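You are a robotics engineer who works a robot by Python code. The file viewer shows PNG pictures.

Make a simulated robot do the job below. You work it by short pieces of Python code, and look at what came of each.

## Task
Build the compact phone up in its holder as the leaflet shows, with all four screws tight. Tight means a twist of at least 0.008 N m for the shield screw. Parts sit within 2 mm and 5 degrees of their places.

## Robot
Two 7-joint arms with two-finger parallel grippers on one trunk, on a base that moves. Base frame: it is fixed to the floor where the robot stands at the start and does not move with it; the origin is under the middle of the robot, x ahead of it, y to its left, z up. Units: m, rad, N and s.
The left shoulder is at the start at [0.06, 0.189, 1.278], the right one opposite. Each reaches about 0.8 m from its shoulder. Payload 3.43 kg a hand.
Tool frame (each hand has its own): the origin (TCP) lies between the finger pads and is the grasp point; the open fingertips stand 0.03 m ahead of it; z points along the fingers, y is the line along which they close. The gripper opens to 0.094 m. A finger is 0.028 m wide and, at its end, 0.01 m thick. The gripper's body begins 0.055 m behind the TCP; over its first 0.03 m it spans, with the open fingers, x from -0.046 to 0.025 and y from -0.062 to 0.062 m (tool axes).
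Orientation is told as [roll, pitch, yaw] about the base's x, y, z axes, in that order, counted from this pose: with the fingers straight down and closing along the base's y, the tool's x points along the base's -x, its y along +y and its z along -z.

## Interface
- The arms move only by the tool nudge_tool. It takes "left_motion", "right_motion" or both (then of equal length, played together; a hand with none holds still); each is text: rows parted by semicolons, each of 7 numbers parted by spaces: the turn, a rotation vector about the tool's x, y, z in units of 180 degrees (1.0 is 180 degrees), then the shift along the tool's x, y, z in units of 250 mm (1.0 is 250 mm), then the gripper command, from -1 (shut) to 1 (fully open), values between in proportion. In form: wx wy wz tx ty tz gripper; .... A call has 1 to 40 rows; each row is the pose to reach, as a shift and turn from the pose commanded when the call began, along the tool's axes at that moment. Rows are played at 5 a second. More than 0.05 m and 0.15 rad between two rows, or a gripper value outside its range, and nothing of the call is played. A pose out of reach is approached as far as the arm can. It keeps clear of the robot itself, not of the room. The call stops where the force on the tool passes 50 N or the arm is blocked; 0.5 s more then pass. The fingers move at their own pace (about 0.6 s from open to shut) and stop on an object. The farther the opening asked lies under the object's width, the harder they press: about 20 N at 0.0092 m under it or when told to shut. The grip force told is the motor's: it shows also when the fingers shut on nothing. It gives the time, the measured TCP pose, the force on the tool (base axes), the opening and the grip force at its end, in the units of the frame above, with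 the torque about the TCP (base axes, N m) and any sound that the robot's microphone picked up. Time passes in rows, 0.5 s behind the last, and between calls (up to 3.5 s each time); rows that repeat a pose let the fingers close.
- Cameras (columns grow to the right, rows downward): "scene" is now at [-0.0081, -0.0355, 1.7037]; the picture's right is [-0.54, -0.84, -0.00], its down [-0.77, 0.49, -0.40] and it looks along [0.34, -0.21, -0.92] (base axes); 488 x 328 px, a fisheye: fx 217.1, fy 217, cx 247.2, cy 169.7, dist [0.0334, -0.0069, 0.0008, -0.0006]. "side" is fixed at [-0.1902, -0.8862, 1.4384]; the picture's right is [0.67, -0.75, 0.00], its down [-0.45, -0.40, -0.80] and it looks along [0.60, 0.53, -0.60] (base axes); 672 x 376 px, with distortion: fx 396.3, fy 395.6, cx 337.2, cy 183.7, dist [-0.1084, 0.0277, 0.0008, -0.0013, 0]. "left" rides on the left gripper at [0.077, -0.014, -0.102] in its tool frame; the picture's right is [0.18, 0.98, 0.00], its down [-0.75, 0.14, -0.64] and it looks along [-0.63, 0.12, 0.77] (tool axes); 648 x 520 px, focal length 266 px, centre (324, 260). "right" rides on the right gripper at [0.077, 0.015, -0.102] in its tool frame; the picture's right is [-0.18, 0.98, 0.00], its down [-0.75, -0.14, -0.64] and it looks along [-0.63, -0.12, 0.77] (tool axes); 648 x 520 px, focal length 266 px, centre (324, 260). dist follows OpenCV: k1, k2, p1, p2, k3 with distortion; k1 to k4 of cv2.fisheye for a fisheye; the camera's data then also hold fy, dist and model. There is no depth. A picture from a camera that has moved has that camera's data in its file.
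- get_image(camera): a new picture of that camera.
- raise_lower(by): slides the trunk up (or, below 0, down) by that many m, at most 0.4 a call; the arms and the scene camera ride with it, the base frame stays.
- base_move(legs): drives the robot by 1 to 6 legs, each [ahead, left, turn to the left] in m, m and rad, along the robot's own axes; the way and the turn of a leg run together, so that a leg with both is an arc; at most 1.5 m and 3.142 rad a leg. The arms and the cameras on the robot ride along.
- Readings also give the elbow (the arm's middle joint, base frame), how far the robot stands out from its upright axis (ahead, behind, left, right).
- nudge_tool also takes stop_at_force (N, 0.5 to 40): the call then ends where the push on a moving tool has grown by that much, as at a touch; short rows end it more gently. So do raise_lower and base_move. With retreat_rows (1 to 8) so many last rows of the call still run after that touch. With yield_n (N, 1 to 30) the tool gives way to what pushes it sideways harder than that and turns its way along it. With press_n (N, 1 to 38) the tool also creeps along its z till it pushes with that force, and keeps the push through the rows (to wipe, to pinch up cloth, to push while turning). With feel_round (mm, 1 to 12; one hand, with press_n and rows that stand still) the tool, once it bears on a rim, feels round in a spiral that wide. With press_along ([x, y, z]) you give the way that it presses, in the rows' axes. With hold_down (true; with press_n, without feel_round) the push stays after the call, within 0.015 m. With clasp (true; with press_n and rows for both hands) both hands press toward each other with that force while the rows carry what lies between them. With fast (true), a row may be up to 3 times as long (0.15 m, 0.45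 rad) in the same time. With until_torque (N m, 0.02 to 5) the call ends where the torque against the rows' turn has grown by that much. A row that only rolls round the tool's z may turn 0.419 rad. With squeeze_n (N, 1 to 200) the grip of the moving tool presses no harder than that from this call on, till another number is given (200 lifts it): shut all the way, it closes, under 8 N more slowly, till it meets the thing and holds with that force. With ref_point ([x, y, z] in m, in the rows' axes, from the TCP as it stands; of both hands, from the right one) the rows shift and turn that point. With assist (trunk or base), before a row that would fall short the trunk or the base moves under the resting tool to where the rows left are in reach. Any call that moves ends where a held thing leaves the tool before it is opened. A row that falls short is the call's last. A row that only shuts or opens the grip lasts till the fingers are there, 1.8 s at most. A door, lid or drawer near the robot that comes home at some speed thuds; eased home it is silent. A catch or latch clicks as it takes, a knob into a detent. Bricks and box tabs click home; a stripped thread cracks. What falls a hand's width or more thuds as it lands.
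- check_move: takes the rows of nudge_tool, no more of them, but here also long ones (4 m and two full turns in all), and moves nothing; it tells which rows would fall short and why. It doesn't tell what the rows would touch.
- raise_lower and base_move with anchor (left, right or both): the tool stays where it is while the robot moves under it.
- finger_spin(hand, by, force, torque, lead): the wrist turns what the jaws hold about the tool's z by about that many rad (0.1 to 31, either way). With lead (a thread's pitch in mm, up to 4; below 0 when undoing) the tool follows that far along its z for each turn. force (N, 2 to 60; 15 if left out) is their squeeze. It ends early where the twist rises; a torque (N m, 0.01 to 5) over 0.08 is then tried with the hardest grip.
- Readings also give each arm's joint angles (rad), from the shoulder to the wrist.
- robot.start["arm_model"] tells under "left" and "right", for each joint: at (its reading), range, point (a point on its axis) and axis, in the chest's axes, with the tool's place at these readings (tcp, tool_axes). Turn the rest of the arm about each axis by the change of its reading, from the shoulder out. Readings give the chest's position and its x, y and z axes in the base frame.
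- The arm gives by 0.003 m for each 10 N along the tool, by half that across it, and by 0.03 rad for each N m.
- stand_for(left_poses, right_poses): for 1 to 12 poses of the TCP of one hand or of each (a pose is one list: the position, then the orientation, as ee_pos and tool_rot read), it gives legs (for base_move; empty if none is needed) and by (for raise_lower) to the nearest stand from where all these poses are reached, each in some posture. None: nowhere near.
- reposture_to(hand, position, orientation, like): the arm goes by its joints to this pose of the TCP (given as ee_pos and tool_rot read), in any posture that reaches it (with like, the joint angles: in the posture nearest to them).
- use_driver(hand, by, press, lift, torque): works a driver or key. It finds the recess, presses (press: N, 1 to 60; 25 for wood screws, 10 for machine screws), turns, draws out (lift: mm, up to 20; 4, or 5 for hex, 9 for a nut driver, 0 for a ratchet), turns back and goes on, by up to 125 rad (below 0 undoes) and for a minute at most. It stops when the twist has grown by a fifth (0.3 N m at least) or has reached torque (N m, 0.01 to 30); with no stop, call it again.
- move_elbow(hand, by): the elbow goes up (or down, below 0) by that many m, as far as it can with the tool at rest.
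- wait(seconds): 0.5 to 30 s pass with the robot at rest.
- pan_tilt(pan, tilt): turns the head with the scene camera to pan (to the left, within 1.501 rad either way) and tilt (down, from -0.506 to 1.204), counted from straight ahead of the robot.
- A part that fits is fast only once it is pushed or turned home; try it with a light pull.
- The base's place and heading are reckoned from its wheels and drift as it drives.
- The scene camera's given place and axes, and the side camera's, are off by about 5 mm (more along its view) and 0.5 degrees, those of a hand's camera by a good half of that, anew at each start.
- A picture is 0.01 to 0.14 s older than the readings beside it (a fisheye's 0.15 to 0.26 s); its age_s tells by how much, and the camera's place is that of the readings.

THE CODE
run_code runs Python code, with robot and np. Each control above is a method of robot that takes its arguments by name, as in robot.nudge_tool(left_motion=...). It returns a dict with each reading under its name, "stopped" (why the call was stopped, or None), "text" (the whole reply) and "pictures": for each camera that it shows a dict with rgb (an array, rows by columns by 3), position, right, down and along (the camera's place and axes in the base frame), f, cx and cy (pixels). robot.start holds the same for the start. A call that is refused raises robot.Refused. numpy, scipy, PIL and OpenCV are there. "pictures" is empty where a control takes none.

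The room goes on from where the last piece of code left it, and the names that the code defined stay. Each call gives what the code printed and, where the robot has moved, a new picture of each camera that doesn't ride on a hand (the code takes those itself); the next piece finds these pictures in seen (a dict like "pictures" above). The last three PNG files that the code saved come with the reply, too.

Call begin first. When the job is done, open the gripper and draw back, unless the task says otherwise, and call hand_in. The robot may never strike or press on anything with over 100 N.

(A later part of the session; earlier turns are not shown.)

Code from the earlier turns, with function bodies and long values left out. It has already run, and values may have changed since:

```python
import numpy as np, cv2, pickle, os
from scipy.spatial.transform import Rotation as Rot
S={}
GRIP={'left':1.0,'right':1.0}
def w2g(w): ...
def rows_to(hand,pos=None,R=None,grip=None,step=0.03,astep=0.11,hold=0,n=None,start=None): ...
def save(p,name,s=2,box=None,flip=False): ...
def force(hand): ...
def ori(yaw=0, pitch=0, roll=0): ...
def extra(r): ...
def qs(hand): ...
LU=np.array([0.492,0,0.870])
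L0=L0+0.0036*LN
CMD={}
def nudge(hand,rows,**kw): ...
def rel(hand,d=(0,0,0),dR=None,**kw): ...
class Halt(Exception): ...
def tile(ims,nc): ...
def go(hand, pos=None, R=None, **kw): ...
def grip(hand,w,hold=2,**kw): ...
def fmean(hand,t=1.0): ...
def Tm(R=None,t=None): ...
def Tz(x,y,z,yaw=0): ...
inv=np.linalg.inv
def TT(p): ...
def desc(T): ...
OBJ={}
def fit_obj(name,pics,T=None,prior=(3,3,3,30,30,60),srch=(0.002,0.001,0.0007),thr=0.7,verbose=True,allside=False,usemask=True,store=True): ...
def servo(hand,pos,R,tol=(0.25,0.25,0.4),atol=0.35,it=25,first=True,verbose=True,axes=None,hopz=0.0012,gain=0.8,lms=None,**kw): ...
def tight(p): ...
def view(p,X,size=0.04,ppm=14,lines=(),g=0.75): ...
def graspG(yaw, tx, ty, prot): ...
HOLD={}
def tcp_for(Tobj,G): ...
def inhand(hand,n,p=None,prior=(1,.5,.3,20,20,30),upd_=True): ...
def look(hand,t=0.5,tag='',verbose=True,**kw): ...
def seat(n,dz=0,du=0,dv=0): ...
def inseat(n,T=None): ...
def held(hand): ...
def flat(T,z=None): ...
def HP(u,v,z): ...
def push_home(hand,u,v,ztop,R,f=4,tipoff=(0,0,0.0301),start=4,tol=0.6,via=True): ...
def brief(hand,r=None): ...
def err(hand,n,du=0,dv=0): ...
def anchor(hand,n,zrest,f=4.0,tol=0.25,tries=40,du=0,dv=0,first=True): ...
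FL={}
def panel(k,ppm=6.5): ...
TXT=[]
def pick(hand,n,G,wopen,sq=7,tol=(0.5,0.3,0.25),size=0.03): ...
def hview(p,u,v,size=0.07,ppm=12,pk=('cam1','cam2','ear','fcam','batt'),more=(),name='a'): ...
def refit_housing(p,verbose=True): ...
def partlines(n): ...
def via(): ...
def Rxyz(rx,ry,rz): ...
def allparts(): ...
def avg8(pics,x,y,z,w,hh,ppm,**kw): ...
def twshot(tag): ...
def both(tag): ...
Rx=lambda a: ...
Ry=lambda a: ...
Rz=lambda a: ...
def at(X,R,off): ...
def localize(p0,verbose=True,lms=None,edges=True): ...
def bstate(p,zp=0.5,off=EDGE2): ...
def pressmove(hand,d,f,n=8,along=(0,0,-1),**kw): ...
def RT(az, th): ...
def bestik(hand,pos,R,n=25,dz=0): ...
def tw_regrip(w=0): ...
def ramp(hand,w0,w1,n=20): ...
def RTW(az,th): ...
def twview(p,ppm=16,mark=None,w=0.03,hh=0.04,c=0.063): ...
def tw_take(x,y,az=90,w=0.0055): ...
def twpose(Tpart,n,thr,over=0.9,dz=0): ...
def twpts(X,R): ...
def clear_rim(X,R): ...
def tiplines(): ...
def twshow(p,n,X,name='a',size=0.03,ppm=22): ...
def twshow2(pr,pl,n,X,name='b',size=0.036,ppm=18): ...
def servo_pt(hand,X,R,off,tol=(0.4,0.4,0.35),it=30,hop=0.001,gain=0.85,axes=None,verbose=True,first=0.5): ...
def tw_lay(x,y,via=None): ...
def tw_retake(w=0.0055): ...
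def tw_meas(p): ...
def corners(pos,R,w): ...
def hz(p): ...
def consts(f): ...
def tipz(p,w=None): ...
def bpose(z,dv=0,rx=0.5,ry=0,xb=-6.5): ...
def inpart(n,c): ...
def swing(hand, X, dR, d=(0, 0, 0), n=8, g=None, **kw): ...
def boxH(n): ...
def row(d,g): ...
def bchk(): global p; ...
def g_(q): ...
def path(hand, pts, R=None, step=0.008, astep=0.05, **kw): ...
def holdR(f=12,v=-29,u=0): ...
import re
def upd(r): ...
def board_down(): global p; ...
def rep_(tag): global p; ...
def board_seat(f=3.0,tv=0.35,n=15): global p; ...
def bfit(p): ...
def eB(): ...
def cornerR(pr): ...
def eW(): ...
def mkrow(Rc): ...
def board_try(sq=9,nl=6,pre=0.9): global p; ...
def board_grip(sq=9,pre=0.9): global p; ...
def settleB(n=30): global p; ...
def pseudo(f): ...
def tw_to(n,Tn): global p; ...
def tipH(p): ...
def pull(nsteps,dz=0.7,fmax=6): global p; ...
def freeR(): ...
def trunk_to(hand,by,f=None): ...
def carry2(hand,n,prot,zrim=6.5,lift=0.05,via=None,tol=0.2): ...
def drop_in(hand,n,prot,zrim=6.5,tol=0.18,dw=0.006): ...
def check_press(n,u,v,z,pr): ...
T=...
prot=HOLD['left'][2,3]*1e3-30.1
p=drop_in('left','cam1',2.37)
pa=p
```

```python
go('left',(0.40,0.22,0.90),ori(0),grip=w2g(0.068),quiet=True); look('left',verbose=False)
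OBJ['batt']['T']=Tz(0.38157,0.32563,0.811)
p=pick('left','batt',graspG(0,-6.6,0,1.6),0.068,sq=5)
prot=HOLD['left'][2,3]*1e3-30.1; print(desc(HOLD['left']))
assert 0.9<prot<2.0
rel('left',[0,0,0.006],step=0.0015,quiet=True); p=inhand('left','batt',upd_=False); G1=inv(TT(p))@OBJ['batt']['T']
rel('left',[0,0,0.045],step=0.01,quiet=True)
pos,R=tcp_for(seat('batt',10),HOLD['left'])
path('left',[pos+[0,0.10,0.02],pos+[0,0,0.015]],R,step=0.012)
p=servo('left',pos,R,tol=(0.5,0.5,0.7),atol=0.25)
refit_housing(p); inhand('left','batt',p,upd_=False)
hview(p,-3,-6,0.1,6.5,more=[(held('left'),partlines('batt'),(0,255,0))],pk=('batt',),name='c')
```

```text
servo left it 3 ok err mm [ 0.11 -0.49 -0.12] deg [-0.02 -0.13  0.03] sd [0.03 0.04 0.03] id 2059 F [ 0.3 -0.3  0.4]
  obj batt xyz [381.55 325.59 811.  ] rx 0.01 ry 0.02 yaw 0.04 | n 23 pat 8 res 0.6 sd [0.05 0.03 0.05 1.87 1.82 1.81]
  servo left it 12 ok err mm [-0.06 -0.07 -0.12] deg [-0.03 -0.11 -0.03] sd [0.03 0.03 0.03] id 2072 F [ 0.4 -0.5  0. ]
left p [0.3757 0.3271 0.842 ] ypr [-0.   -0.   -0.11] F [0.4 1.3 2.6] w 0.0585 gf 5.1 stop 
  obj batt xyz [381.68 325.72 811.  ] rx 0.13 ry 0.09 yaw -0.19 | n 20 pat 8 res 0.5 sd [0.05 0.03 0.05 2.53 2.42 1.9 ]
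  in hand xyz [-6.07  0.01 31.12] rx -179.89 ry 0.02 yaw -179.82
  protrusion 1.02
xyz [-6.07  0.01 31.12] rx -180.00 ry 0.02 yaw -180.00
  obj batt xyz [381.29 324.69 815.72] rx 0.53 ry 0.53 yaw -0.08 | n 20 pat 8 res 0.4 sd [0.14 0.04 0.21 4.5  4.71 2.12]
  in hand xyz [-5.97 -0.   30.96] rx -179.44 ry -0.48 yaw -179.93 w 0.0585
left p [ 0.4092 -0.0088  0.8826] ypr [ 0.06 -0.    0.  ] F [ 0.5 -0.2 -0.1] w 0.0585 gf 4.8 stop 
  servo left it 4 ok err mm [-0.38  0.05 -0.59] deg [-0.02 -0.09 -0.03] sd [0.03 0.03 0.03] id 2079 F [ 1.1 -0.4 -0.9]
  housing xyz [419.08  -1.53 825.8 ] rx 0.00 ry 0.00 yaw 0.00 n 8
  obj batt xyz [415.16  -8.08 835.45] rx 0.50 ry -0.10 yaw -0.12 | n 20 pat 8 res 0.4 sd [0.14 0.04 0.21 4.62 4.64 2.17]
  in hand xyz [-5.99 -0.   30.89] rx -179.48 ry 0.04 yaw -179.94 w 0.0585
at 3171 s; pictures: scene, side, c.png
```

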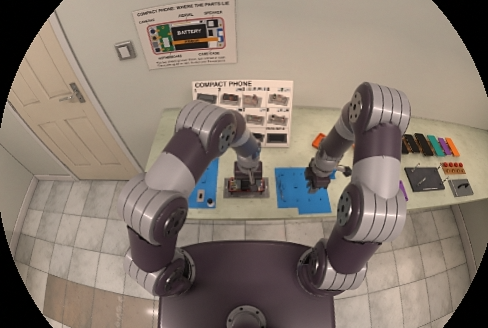

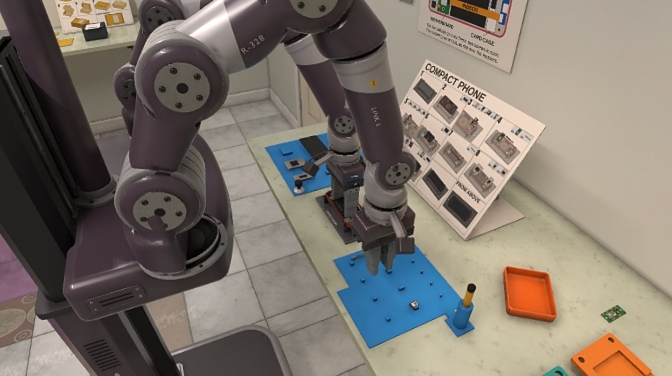

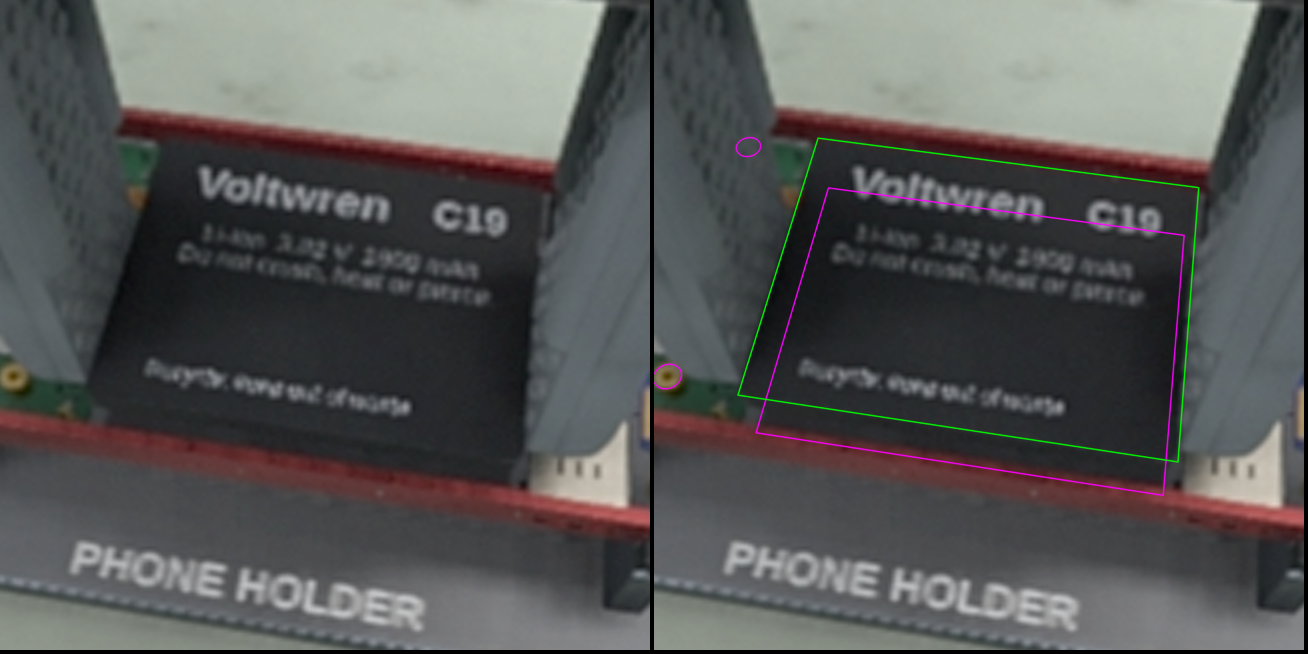

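```python
HOLD['left']=graspG(0,-6.02,0.0,0.95); prot=0.95
pos,R=tcp_for(seat('batt',4.9),HOLD['left'])
go('left',pos,R,step=0.001,stop_at_force=2.5,quiet=True)
p=servo('left',*tcp_for(seat('batt',3.9),HOLD['left']),tol=(0.4,0.4,0.6),hopz=0.0008,first=False,atol=0.2)
p=anchor('left','batt',3.4-prot,f=3.0,tol=0.2,tries=70); inhand('left','batt',p,upd_=False); print(inseat('batt'),'|',inseat('batt',held('left'))); print(np.round(tipz(p),2))
hview(p,-3,-6,0.1,6.5,more=[(held('left'),partlines('batt'),(0,255,0))],pk=('batt',),name='c')
```

```text
servo left it 6 ok err mm [-0.23  0.05 -0.49] deg [-0.01 -0.04 -0.05] sd [0.03 0.03 0.03] id 2086 F [-0.1 -0.1 -0.1]
  anchored after 24 err [-0.16 -0.06  2.22] F [-1.4 -1.2  3.2] rms [0.46 0.18 2.22 1.04 0.98 3.1 ]
  obj batt xyz [414.92  -7.43 828.09] rx -0.00 ry 0.01 yaw -0.31 | n 20 pat 8 res 0.5 sd [0.14 0.04 0.21 4.73 4.88 2.19]
  in hand xyz [-6.05 -0.01 30.98] rx -179.77 ry 0.08 yaw -179.84 w 0.0587
xyz [-0.13 -0.07  2.29] rx -0.00 ry 0.01 yaw -0.71 | xyz [-0.16 -0.06  2.22] rx -0.23 ry 0.10 yaw -0.54
[[-24.13 -45.93   3.36]
 [  3.87 -46.2    3.31]
 [-24.04 -35.73   3.32]
 [  3.96 -36.     3.27]
 [-23.48  22.97   3.08]
 [  4.52  22.7    3.04]
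 [-23.38  33.17   3.04]
 [  4.62  32.9    2.99]]
at 3200 s; pictures: scene, side, c.png
```

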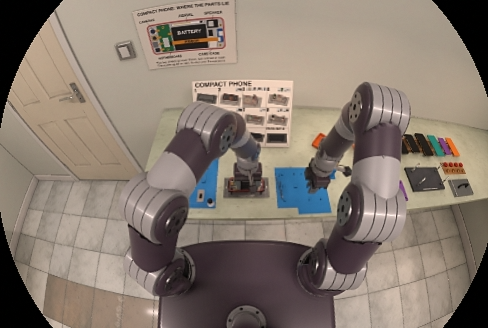

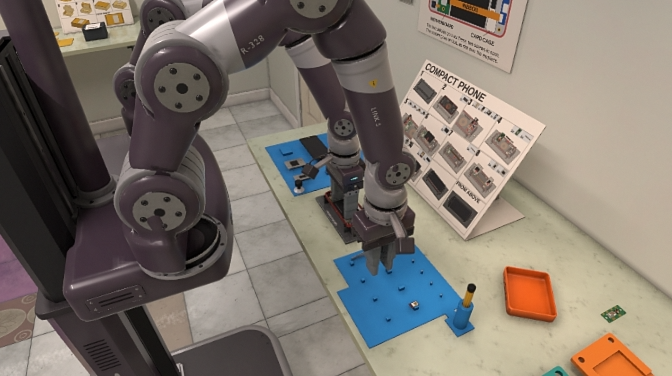

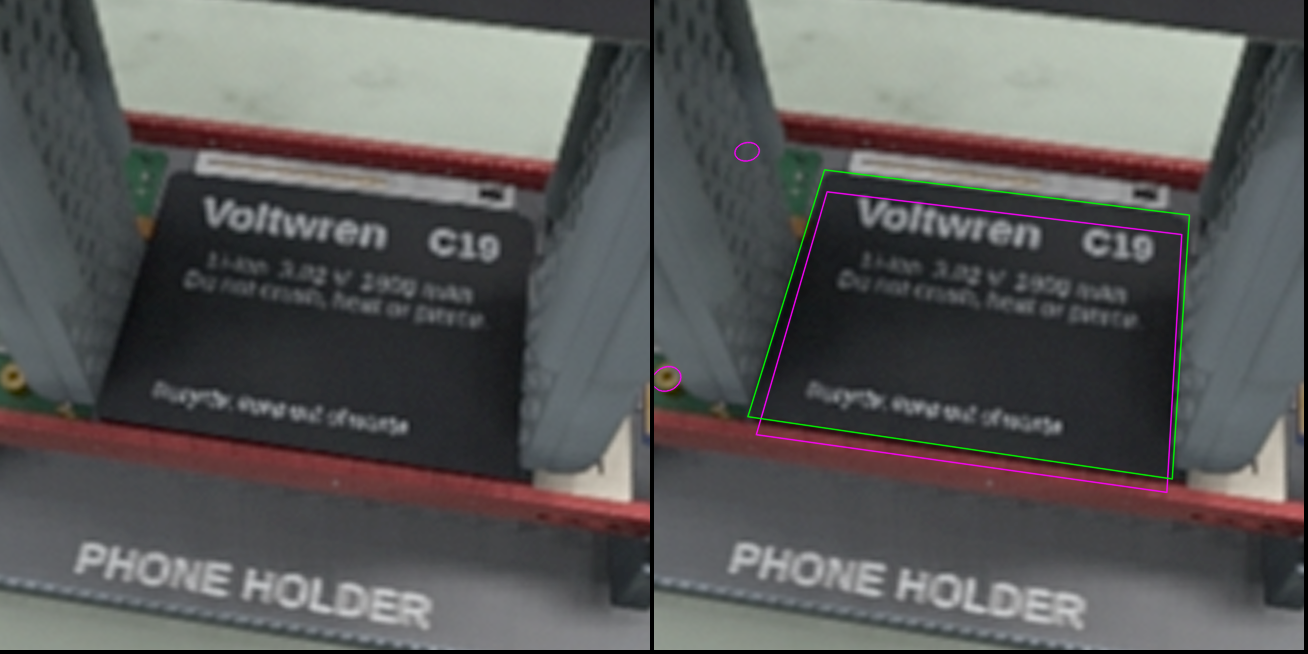

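```python
lib=r'''
def anchor2(hand,n,zrest,f=3.0,tol=0.2,atol=0.2,rtol=0.25,tries=60,Rt=None,du=0,dv=0,fl=1.5):
    Rt=np.eye(3) if Rt is None else Rt; log=[]
    for k in range(tries):
        F=fmean(hand,0.5); p=look(hand,0,verbose=False); refit_housing(p,False); e=err(hand,n,du,dv)
        Tw=held(hand); a=np.degrees(Rot.from_matrix(seat(n)[:3,:3]@Rt@Tw[:3,:3].T).as_rotvec()); log.append(np.r_[e,a,F])
        if np.abs(e[:2]).max()<tol and abs(a[2])<atol and np.abs(a[:2]).max()<rtol and F[2]>f*0.55 and np.abs(F[:2]).max()<fl:
            print('  anchored after',k,'err',np.round(e,2),'deg',np.round(-a,2),'F',np.round(F,1),'housing',desc(OBJ['housing']['T'])); return p
        if F[2]>f+8 or e[2]<zrest-1.5: raise Halt('anchor: unexpected %s %s'%(e,F))
        d=np.r_[-e[:2]*0.75+F[:2]*0.08,np.clip((F[2]-f)*0.25,-1,1.5)]*1e-3
        a=a*0.7*(np.abs(a)>[rtol*0.6,rtol*0.6,atol*0.6]); Q=Rot.from_rotvec(np.radians(a)).as_matrix(); c,Rc=CMD[hand]; X=Tw[:3,3]
        nudge(hand,rows_to(hand,X+Q@(c-X)+d,Q@Rc,n=1,start=CMD[hand]))
    print(np.round(log[-15:],2)); raise Halt('no anchor')
'''
open('lib21.py','a').write(lib); exec(lib)
HOLD['left']=Tm(Rz(0.12),np.zeros(3))@graspG(0,-6.03,0.0,0.92); print(desc(HOLD['left']))
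p=anchor2('left','batt',2.5,Rt=Rx(0.35),tries=70); inhand('left','batt',p,upd_=False); print(inseat('batt'),'|',inseat('batt',held('left'))); print(np.round(tipz(p),2))
```

```text
xyz [-6.03 -0.01 31.02] rx -180.00 ry 0.00 yaw -179.88
  anchored after 11 err [-0.19 -0.08  2.73] deg [ 0.19 -0.01  0.16] F [0.4 1.3 2.7] housing xyz [418.5   -1.43 825.8 ] rx 0.00 ry 0.00 yaw 0.30
  obj batt xyz [414.68  -8.05 828.71] rx 1.04 ry 0.24 yaw 0.55 | n 20 pat 8 res 0.2 sd [0.14 0.04 0.21 4.54 4.68 2.15]
  in hand xyz [-5.94 -0.01 30.84] rx -179.50 ry -0.25 yaw -179.97 w 0.0586
xyz [-0.28 -0.08  2.91] rx 1.04 ry 0.24 yaw 0.25 | xyz [-0.19 -0.08  2.73] rx 0.54 ry -0.01 yaw 0.16
[[-23.61 -46.19   3.27]
 [  4.39 -46.05   3.27]
 [-23.65 -35.99   3.37]
 [  4.35 -35.85   3.37]
 [-23.94  22.61   3.92]
 [  4.06  22.74   3.93]
 [-23.98  32.81   4.02]
 [  4.01  32.94   4.02]]
at 3210 s; pictures: scene, side
```

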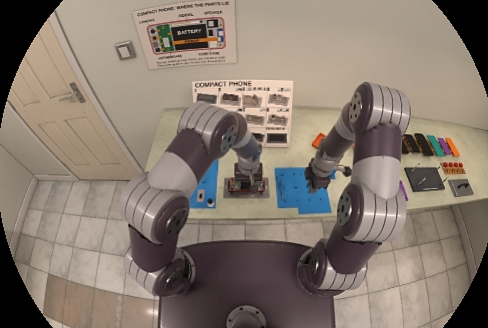

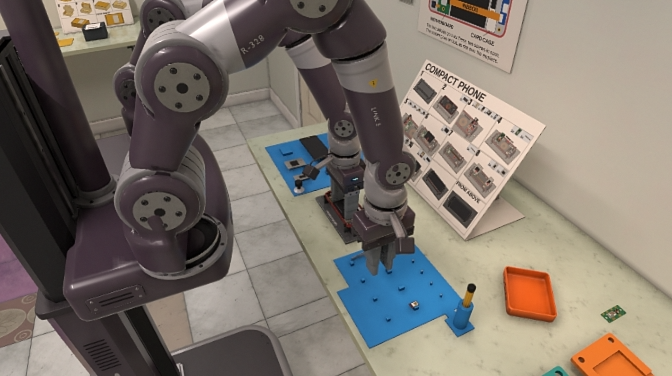

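```python
HOLD['left']=Tm(Rz(0.08),np.zeros(3))@graspG(0,-5.99,0.0,0.86)
p=anchor2('left','batt',2.5,Rt=Rx(0.3),tol=0.13,tries=90)
n0=len(TXT)
nudge('left',[np.r_[np.zeros(6),w2g(S['left_gripper_width']+0.0036)]]*2); F=fmean('left',0.6); p=look('left',0,verbose=False); refit_housing(p)
print(F,S['left_gripper_width']); print(np.round(tipz(p),2))
Tb=fit_obj('batt',tight(p),seat('batt',0.3),prior=(1,1,1,30,30,30)); print(inseat('batt'))
hview(p,-3,-6,0.1,6.5,more=[(OBJ['batt']['T'],partlines('batt'),(0,255,0))],pk=(),name='c')
```

```text
anchored after 2 err [-0.06 -0.05  2.62] deg [-0.02 -0.1  -0.08] F [ 1.  -0.3  1.9] housing xyz [418.35  -1.44 825.8 ] rx 0.00 ry 0.00 yaw 0.26
  housing xyz [418.35  -0.84 825.8 ] rx 0.00 ry 0.00 yaw 0.21 n 8
[ 0.2343 -0.3124  2.42  ] 0.0622
[[-23.66 -48.24   3.28]
 [  4.34 -48.22   3.31]
 [-23.67 -38.04   3.32]
 [  4.33 -38.02   3.34]
 [-23.73  24.16   3.53]
 [  4.27  24.18   3.55]
 [-23.74  34.36   3.56]
 [  4.26  34.38   3.59]]
  obj batt xyz [415.14  -7.47 826.09] rx -0.13 ry 0.01 yaw 0.16 | n 20 pat 8 res 0.2 sd [0.12 0.04 0.19 4.77 5.22 2.04]
xyz [ 0.35 -0.1   0.29] rx -0.13 ry 0.01 yaw -0.05
at 3214 s; pictures: scene, side, c.png
```

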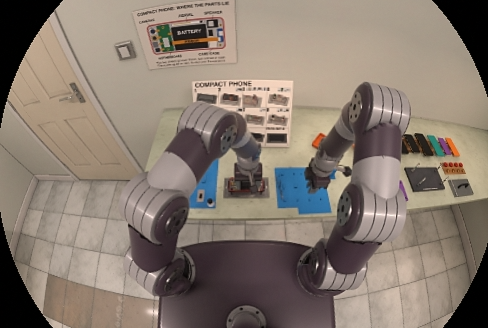

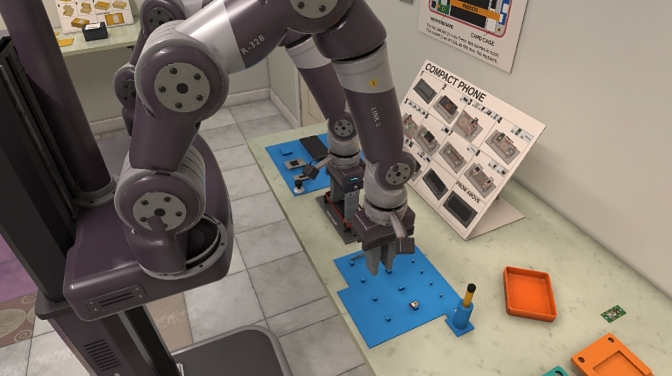

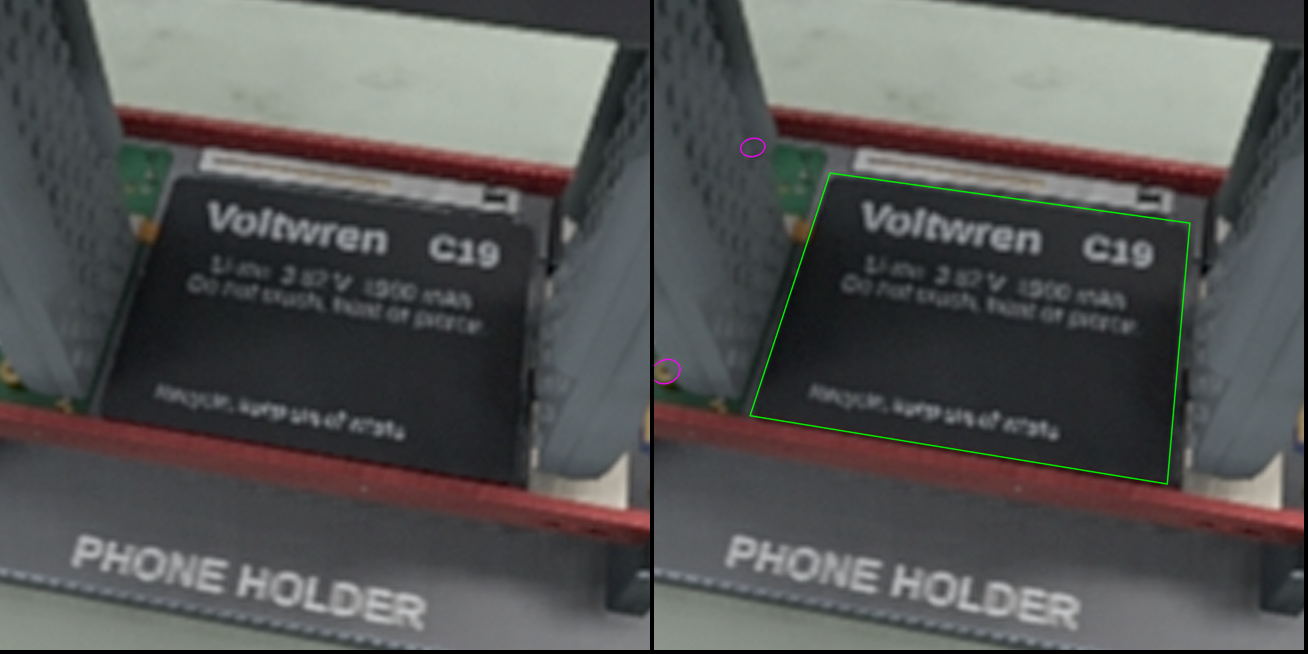

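```python
row=mkrow(CMD['left'][1]); g=GRIP['left']
r=nudge('left',[row((0,-0.6,0.1),g),row((1.0,-0.7,0.5),g),row((2.5,-0.7,0.65),g),row((4,-0.7,0.7),g),row((5.5,-0.7,0.7),g)],stop_at_force=3.5); print(r['stopped'])
F=fmean('left',0.8); p=look('left',0,verbose=False); refit_housing(p); print(F); c=tipz(p); print(np.round(c,2))
print('gap to boss',np.hypot(c[6,0]+21.58,max(36.46-c[6,1],0))-2)
Tb=fit_obj('batt',tight(p),seat('batt',0.3),prior=(1,1,1,30,30,30)); print(inseat('batt'))
save(p,'c',4,box=(160,110,500,300))
```

```text
stopped in row 4 (left hand): the force on the tool changed by as much as was asked; the commanded pose now lies on the row's line, as far along as the tool got
  housing xyz [418.7   -0.83 825.8 ] rx 0.00 ry 0.00 yaw 0.21 n 9
[-0.7926 -0.0836  1.42  ]
[[-22.72 -49.69   3.33]
 [  5.28 -49.7    3.34]
 [-22.72 -39.49   3.36]
 [  5.28 -39.5    3.37]
 [-22.72  23.41   3.56]
 [  5.28  23.4    3.57]
 [-22.71  33.61   3.6 ]
 [  5.29  33.6    3.6 ]]
gap to boss 1.0707859658998617
  obj batt xyz [415.63  -7.41 825.86] rx -0.28 ry -0.27 yaw 0.05 | n 20 pat 8 res 0.3 sd [0.14 0.04 0.21 4.86 5.33 2.09]
xyz [ 0.48 -0.05  0.06] rx -0.28 ry -0.27 yaw -0.15
at 3216 s; pictures: scene, side, c.png
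```

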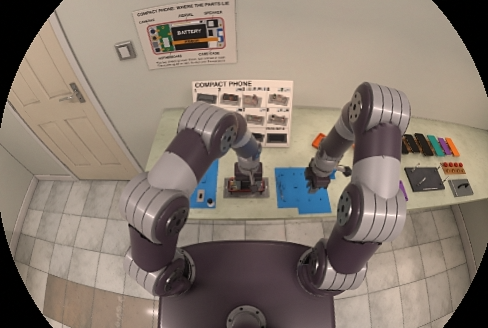

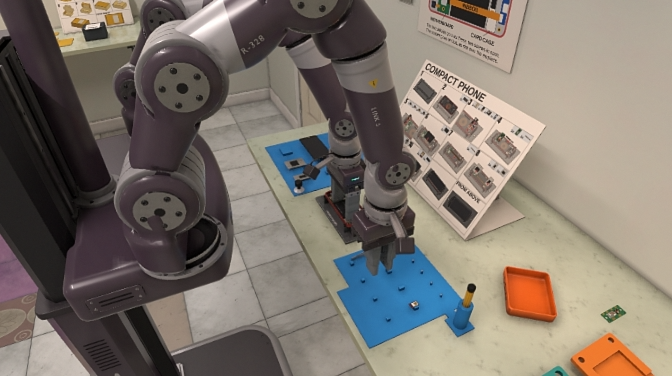

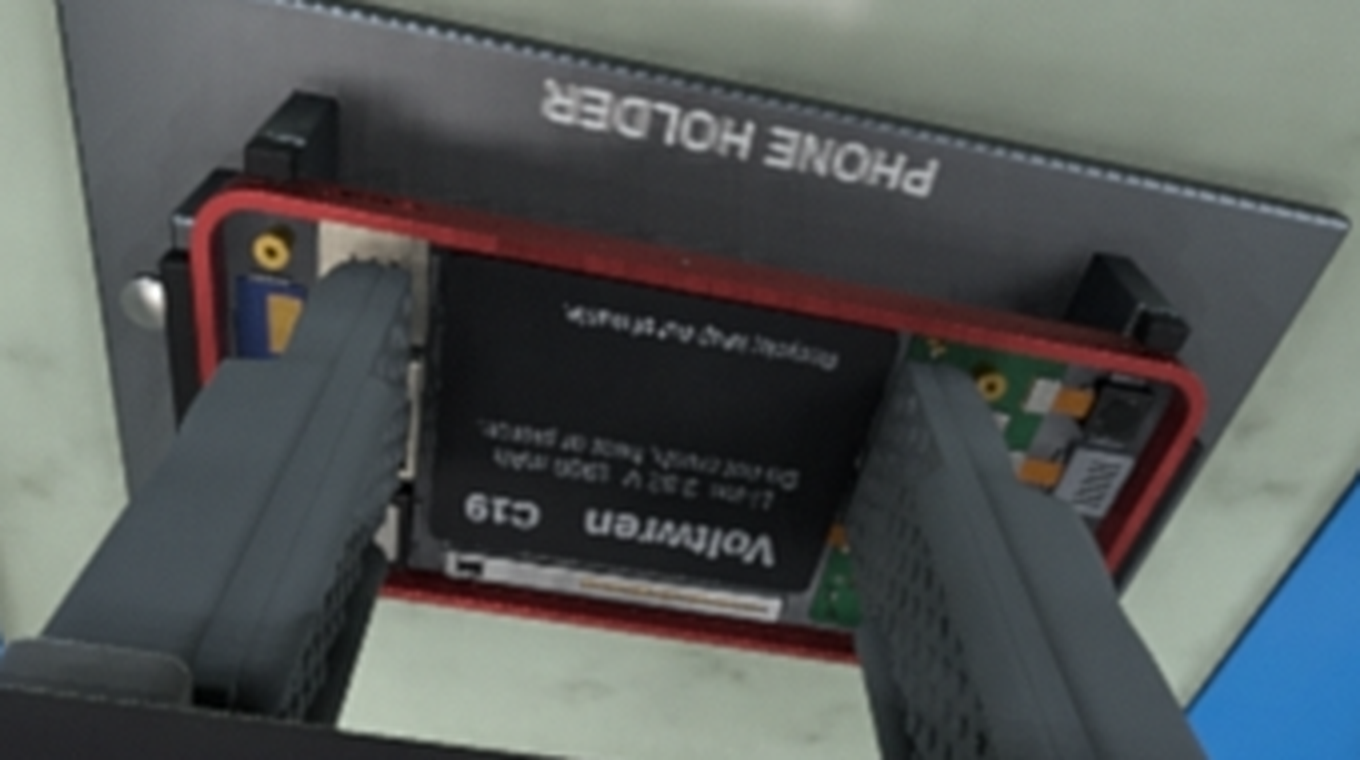

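```python
r=trunk_to('left',0.004); print(extra(r)); p=look('left',verbose=False); print(hz(p),force('left'))
rel('left',(0,0,0.012),n=4,quiet=True); grip('left',0.09)
def survey(names,views=((0.42,0.03,0.885,0),(0.42,0.04,0.885,-60),(0.42,0.02,0.885,70))):
    global p
    V=[]
    for (x,y,z,yw) in views:
        go('left',(x,y,z),ori(yw),quiet=True); p=look('left',verbose=False); refit_housing(p,False); V.append(tight(p))
    for n in names:
        T=fit_obj(n,V,seat(n,0.2),prior=(1,1,1,40,40,40),verbose=False); print(n,inseat(n),'res %.1f'%OBJ[n]['res'])
    return V
V=survey(['batt','board','cam1','cam2','ear','fcam'])
save(tile([view(q,HP(0,25,3),0.095,7) for q in V[:2]],2),'c',1)
```

```text
[]
xyz [418.71  -0.81 825.85] rx 0.10 ry 0.23 yaw 0.22 [ 0.4419  0.738  -0.3   ]
left p [ 0.4101 -0.0086  0.8747] ypr [ 0.34 -0.    0.46] F [-0.1  0.3  1. ] w 0.0895 gf 0.1 stop 
batt xyz [-0.11 -0.07  0.69] rx -0.36 ry 0.52 yaw 0.15 res 0.5
board xyz [0.14 0.1  0.73] rx 3.11 ry -0.33 yaw 0.09 res 0.8
cam1 xyz [-0.25  0.14  0.47] rx 0.81 ry 1.74 yaw 1.74 res 0.8
cam2 xyz [0.22 0.21 0.57] rx -0.27 ry -4.60 yaw 1.28 res 1.1
ear xyz [-0.1   0.04  0.6 ] rx 0.35 ry 0.26 yaw -0.10 res 0.8
fcam xyz [-0.01 -0.05  0.04] rx -1.91 ry 0.53 yaw -0.47 res 1.2
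at 3229 s; pictures: scene, side, c.png
```

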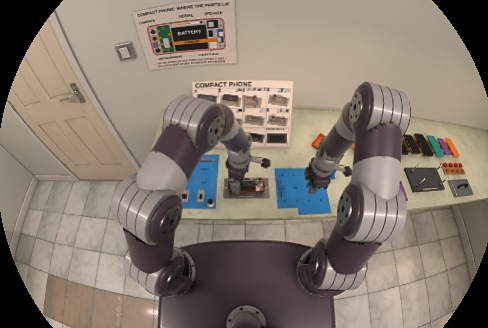

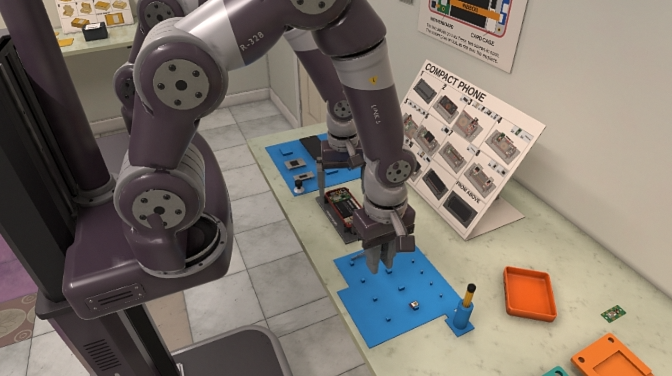

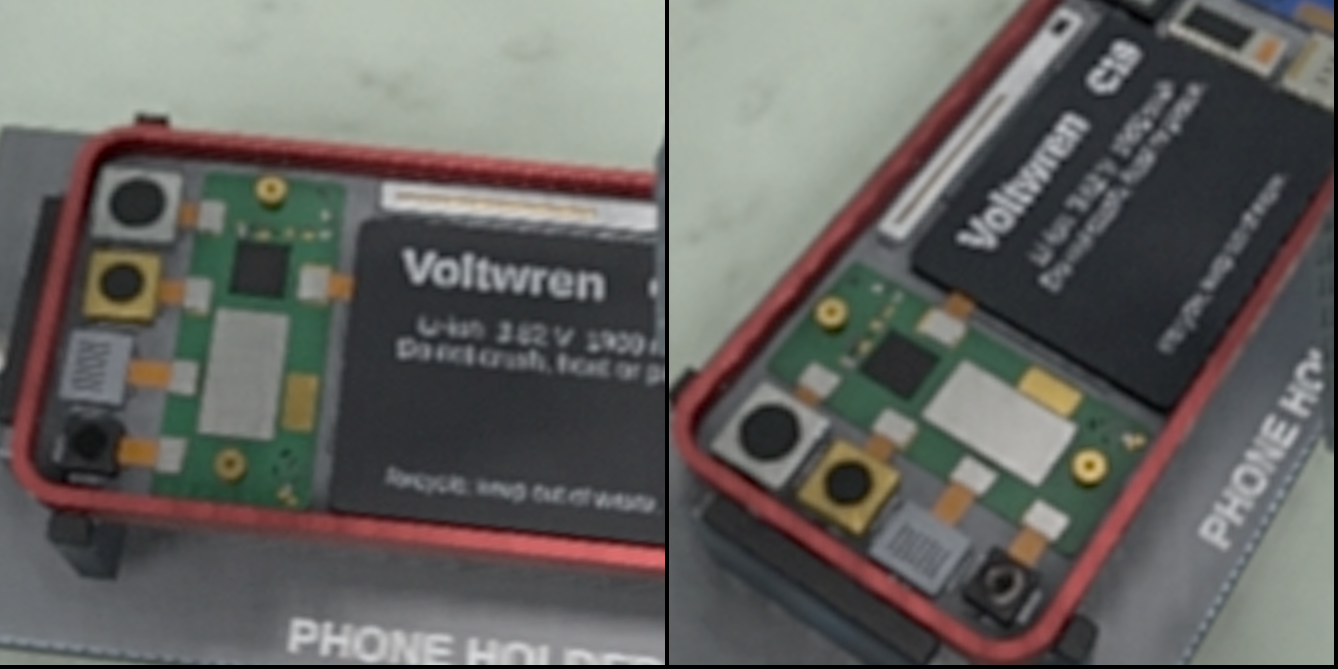

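```python
print([ (t,re.findall(r'heard: .*',s)) for t,s in TXT if 'heard' in s and t>2850])
OBJ['board']['E']=[e for e in OBJ['board']['E'] if not (e[3] is not None and (e[0][1]>0.005 or e[0][0]>0))]
T=fit_obj('board',V,seat('board',0.2),prior=(1,1,1,40,40,40)); print(inseat('board'))
go('left',HP(-3.6,-4,60),ori(0),grip=-1,quiet=True)
s=push_home('left',-3.6,-4,3.6,ori(0),f=5,tol=0.8,start=6); print('SNAP',s)
```

```text
[(2900.4, ['heard: snap']), (2977.7, ['heard: snap']), (3057.8, ['heard: snap']), (3127.7, ['heard: snap'])]
  obj board xyz [419.05  35.54 826.07] rx -0.46 ry -0.37 yaw -0.02 | n 47 pat 6 res 0.6 sd [ 0.03  0.03  0.07 13.54  4.32  1.82]
xyz [0.22 0.04 0.27] rx -0.46 ry -0.37 yaw -0.01
  >> heard: snap
left p [ 0.4146 -0.0051  0.8615] ypr [-0.17  0.06  0.06] F [-0.6  0.5  0.2] w 0.0 gf 0.1 stop stopped in row 11 (left hand): the force on the tool changed
  touch: snap True tip [-3.31 -4.07  4.28]
  press: snap False F [-0.5 -0.1  4.6] tip [-3.31 -4.48  4.15]
SNAP True
at 3242 s; pictures: scene, side
```

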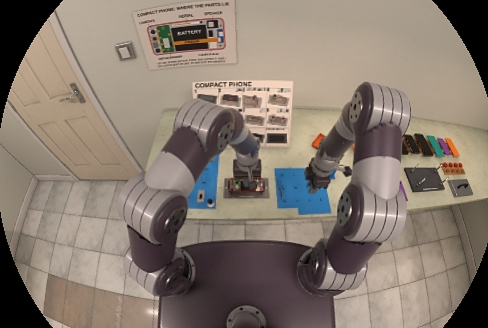

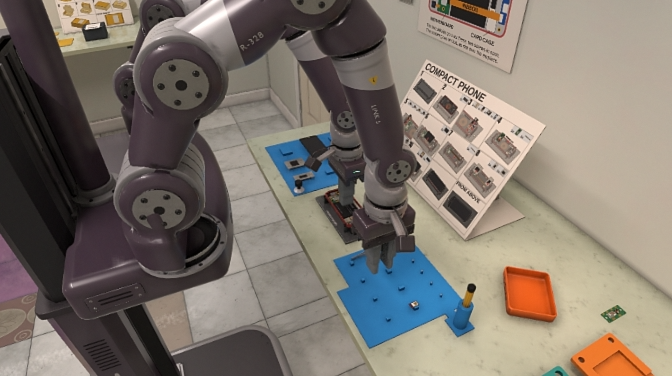

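```python
print(FL.keys()); print({k:np.round(np.array(v)*1e3,2) for k,v in FL.items()})
save(tile([panel(k) for k in (6,7)],2),'a',1); save(tile([panel(k) for k in (8,9)],2),'b',1); save(tile([panel(k) for k in (10,11)],2),'c',1)
```

```text
dict_keys(['board', 'aerial', 'ribbon', 'shieldL', 'shieldS', 'screen', 'batt'])
{'board': array([458.74, 173.62,  -0.66,  51.71,  21.71, 811.88]), 'aerial': array([508.75, 176.56,  -0.48,   4.41,  53.11, 813.36]), 'ribbon': array([553.7 , 176.44,  -0.75,   7.64,  88.66, 811.17]), 'shieldL': array([378.81, 248.62,   0.17,  54.87,  39.51, 811.34]), 'shieldS': array([378.79, 178.61,  -0.03,  54.64,  26.39, 811.48]), 'screen': array([463.88, 303.71,  -0.33,  58.64, 131.48, 812.5 ]), 'batt': array([382.51, 326.41,  35.59,  45.08,  59.02, 814.4 ])}
at 3242 s; pictures: a.png, b.png, c.png
```

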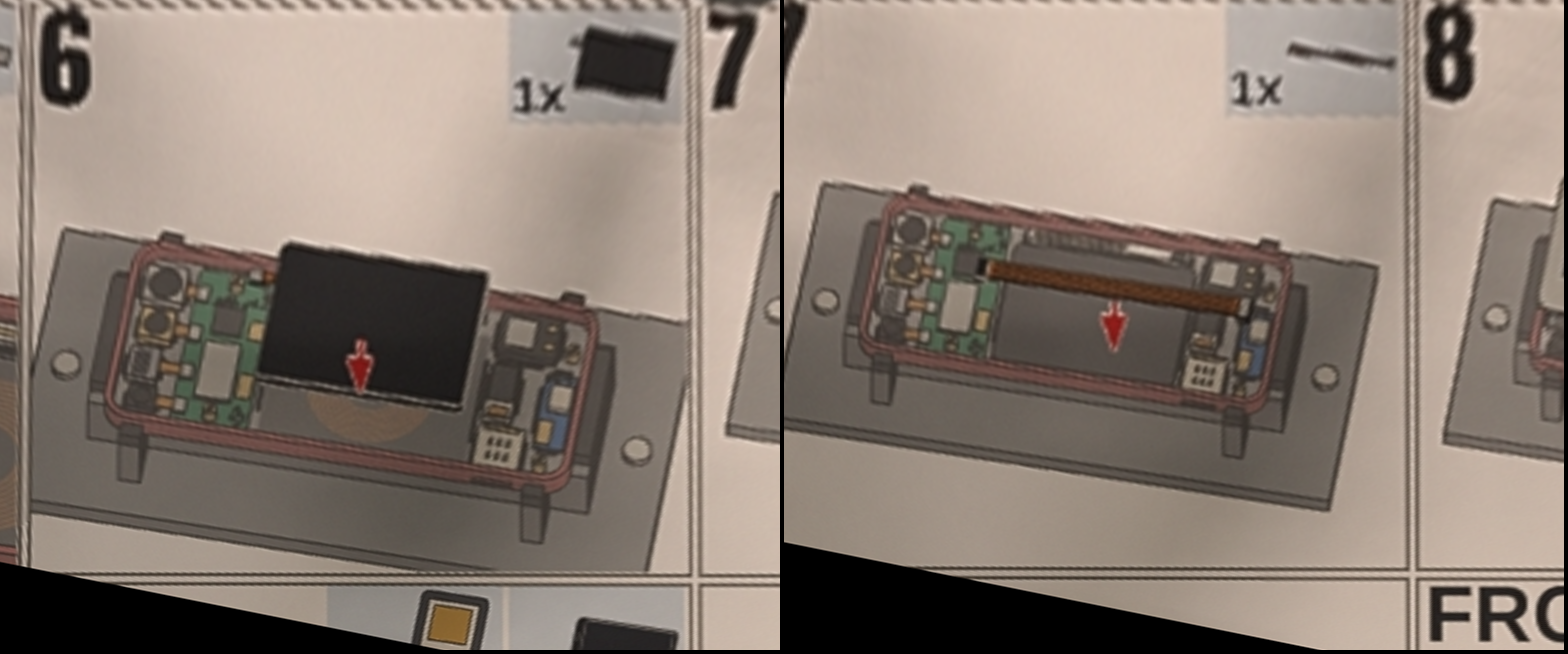

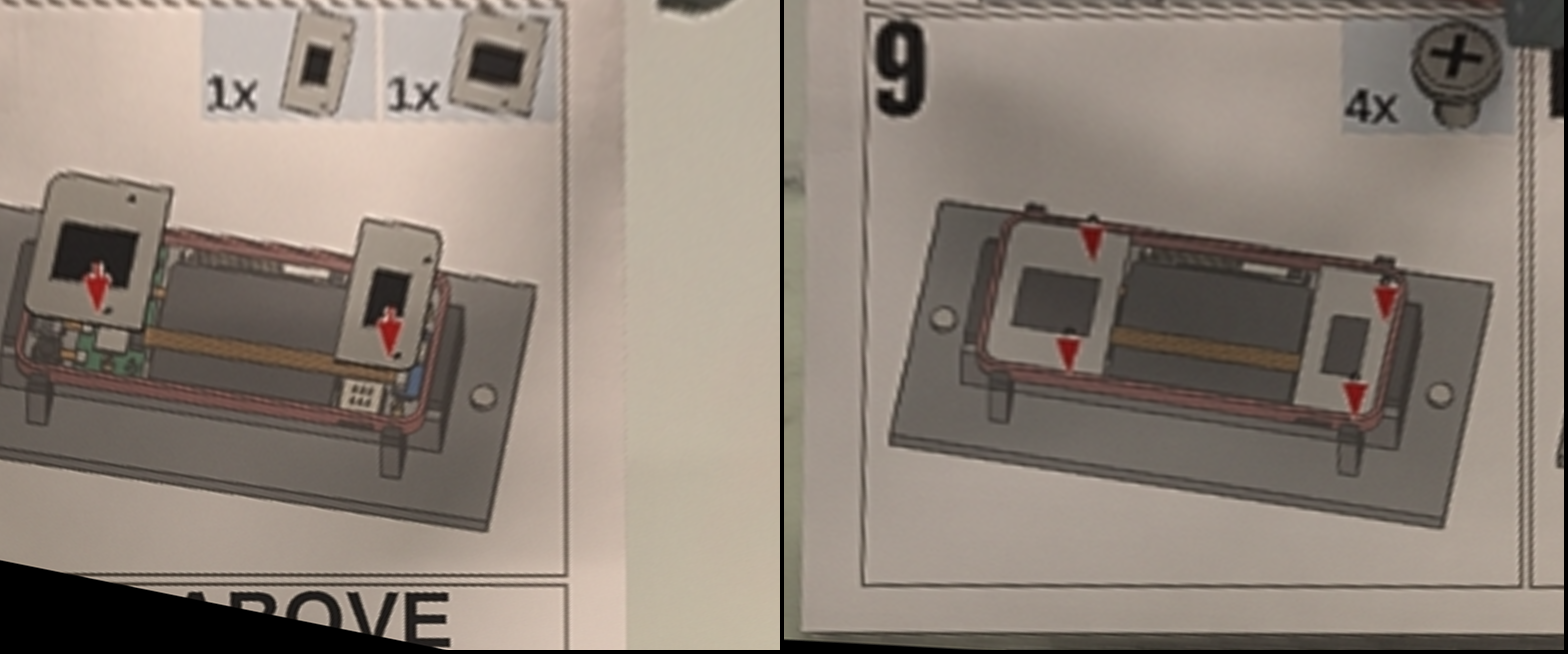

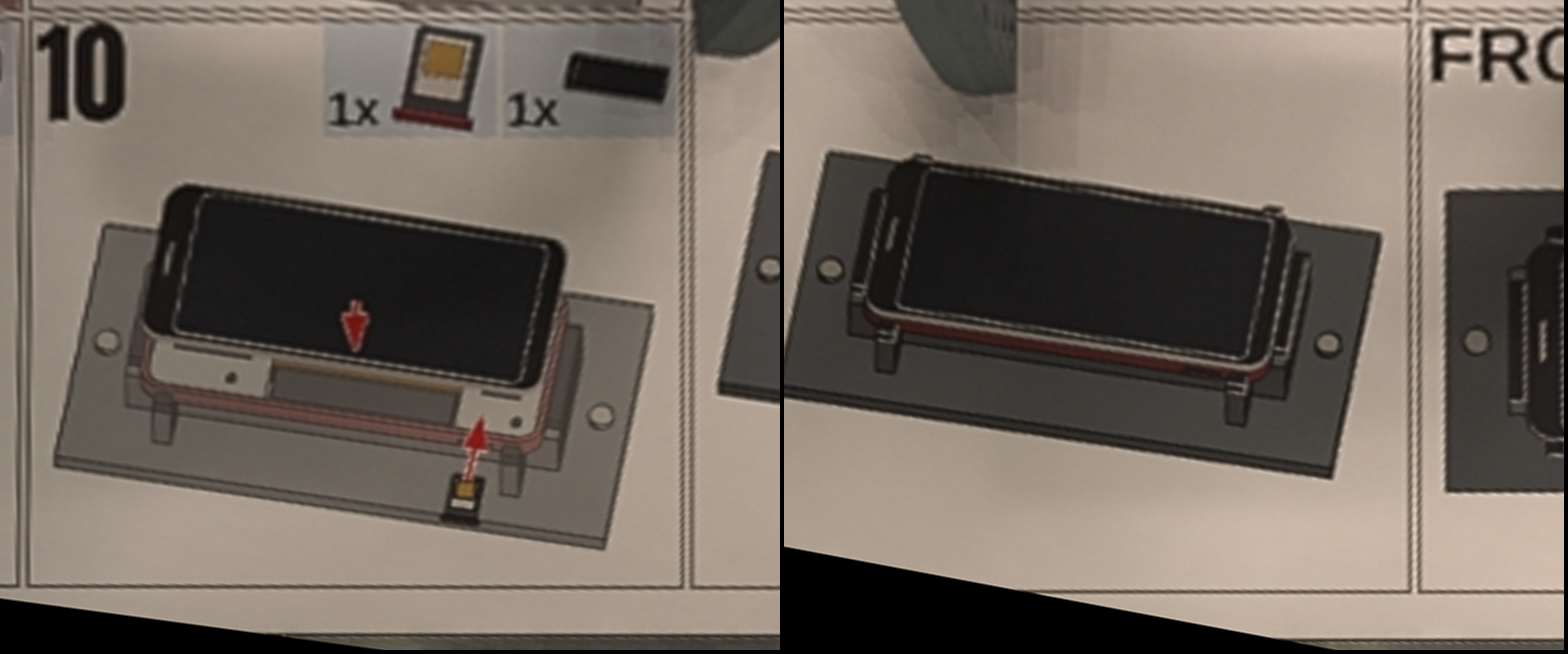

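```python
go('left',(0.45,0.10,0.91),ori(0),grip=1,quiet=True)
VR=[]
for (x,y,z,R_) in [(0.545,0.176,0.87,ori(0)),(0.54,0.14,0.86,ori(0)),(0.54,0.215,0.86,ori(0)),(0.553,0.16,0.87,ori(90)),(0.553,0.19,0.87,ori(-90)),(0.535,0.176,0.875,ori(0,35))]:
    go('left',(x,y,z),R_,quiet=True); p=look('left',verbose=False); VR.append(tight(p))
save(tile([view(q,[0.5537,0.1764,0.811],0.11,5.5) for q in VR],3),'b',1)
save(tile([view(VR[5],[0.5537,0.1764+d,0.81],0.03,20) for d in (0.04,-0.04)]+[view(VR[2],[0.5537,0.2164,0.81],0.03,20),view(VR[1],[0.5537,0.1364,0.81],0.03,20)],2),'c',1)
```

```text
!! cmd off by [-0.0016  0.0035  0.0048]
  >> left hand out of reach, approached as far as the arm can: row 14 (row 14: joint 7 at its end (1 is at the shoulder); short by 0.001 m and 0.105 rad)
Traceback (most recent call last):
  File "code277", line 4, in <module>
    go('left',(x,y,z),R_,quiet=True); p=look('left',verbose=False); VR.append(tight(p))
    ~~^^^^^^^^^^^^^^^^^^^^^^^^^^^^^^
Halt: move ended early
at 3256 s; pictures: scene, side
```

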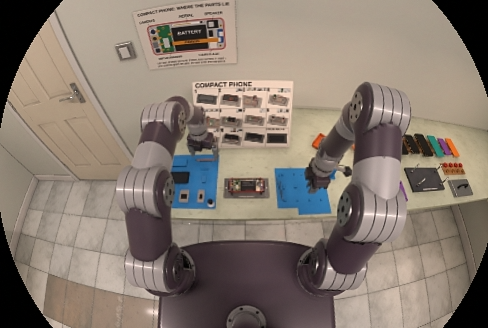

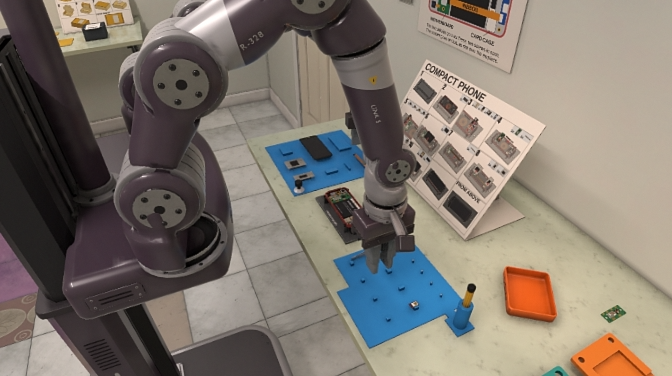

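```python
brief('left'); print(qs('left'), L0, LU); print(TXT[-1][1][-300:])
p=look('left'); save(p,'c',1.5,flip=True)
```

```text
left p [0.5517 0.1754 0.8705] ypr [171.43   0.29   0.34] F [0.  0.2 0.4] w 0.0942 gf 0.0 stop 
[-0.028  0.871  0.403  1.124  0.003  0.745  3.018] [0.6269 0.     0.8048] [0.492 0.    0.87 ]
.0]
trunk travel left (down, up): [-0.709, 0.281]
robot x, y, heading: [-0.0241, -0.2514, -0.411]
stands out: [0.658, 0.263, 0.265, 0.344]
chest position: [-0.0234, -0.2496, 1.1361]
chest axes: [[0.9159, -0.4014, -0.002], [0.4014, 0.9159, 0.0001], [0.0018, -0.001, 1.0]]
head pan, tilt: [-0.002, 1.0]
  loc left 2143 n 103 med 0.11 d [-0.88  1.31 -0.33  0.97  1.28 -1.1 ] sd [0.04 0.04 0.04] tcp [552.27 174.09 870.48] [171.11   0.2    0.13]
at 3256 s; pictures: scene, side, c.png
```

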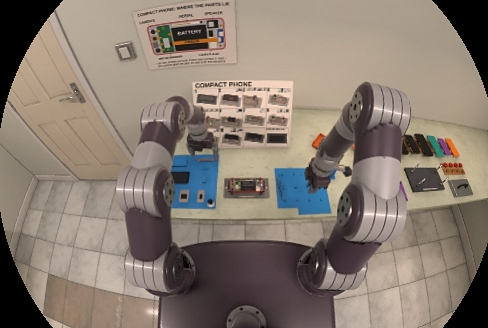

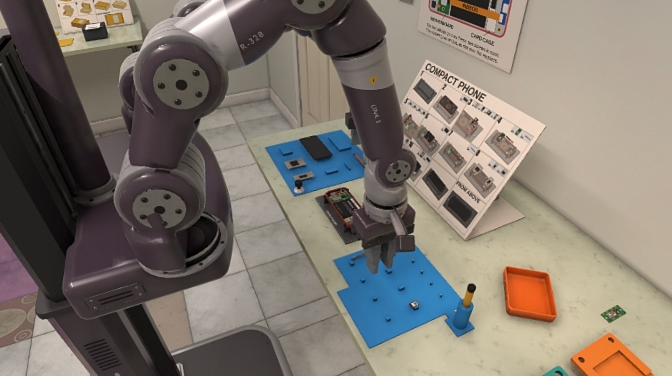

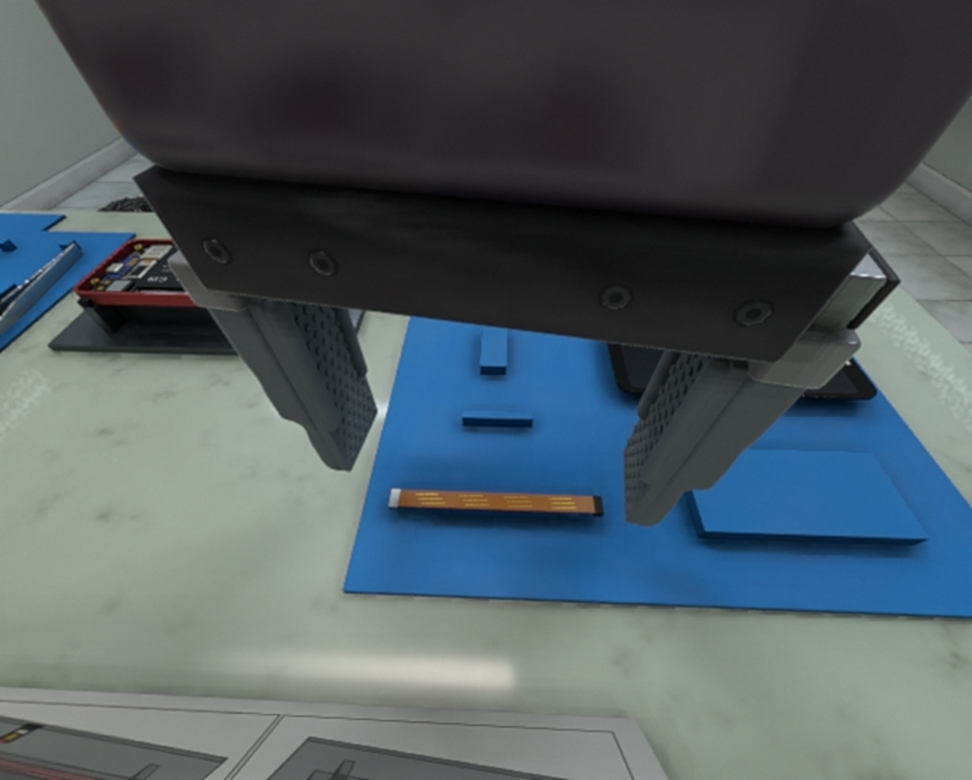

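```python
VR.append(tight(p))
go('left',(0.545,0.176,0.88),ori(90),quiet=True); go('left',(0.54,0.176,0.88),ori(0),quiet=True)
for (x,y,z,R_) in [(0.553,0.19,0.87,ori(-90)),(0.53,0.176,0.885,ori(0)),(0.52,0.176,0.862,ori(0,38))]:
    go('left',(x,y,z),R_,quiet=True); p=look('left',verbose=False); VR.append(tight(p))
save(tile([view(q,[0.5537,0.1764,0.811],0.11,5) for q in [VR[i] for i in(0,3,4,5,6,7)]],3),'b',1)
save(tile([view(VR[-1],[0.5537,0.1764+d,0.81],0.03,20) for d in (0.04,-0.04)]+[view(VR[2],[0.5537,0.2164,0.81],0.03,20),view(VR[1],[0.5537,0.1364,0.81],0.03,20)],2),'c',1)
```

```text
>> left hand out of reach, approached as far as the arm can: row 7 (row 7: joint 3 at its end (1 is at the shoulder); short by 0.002 m and 0.07 rad)
Traceback (most recent call last):
  File "code279", line 4, in <module>
    go('left',(x,y,z),R_,quiet=True); p=look('left',verbose=False); VR.append(tight(p))
    ~~^^^^^^^^^^^^^^^^^^^^^^^^^^^^^^
Halt: move ended early
at 3273 s; pictures: scene, side
```

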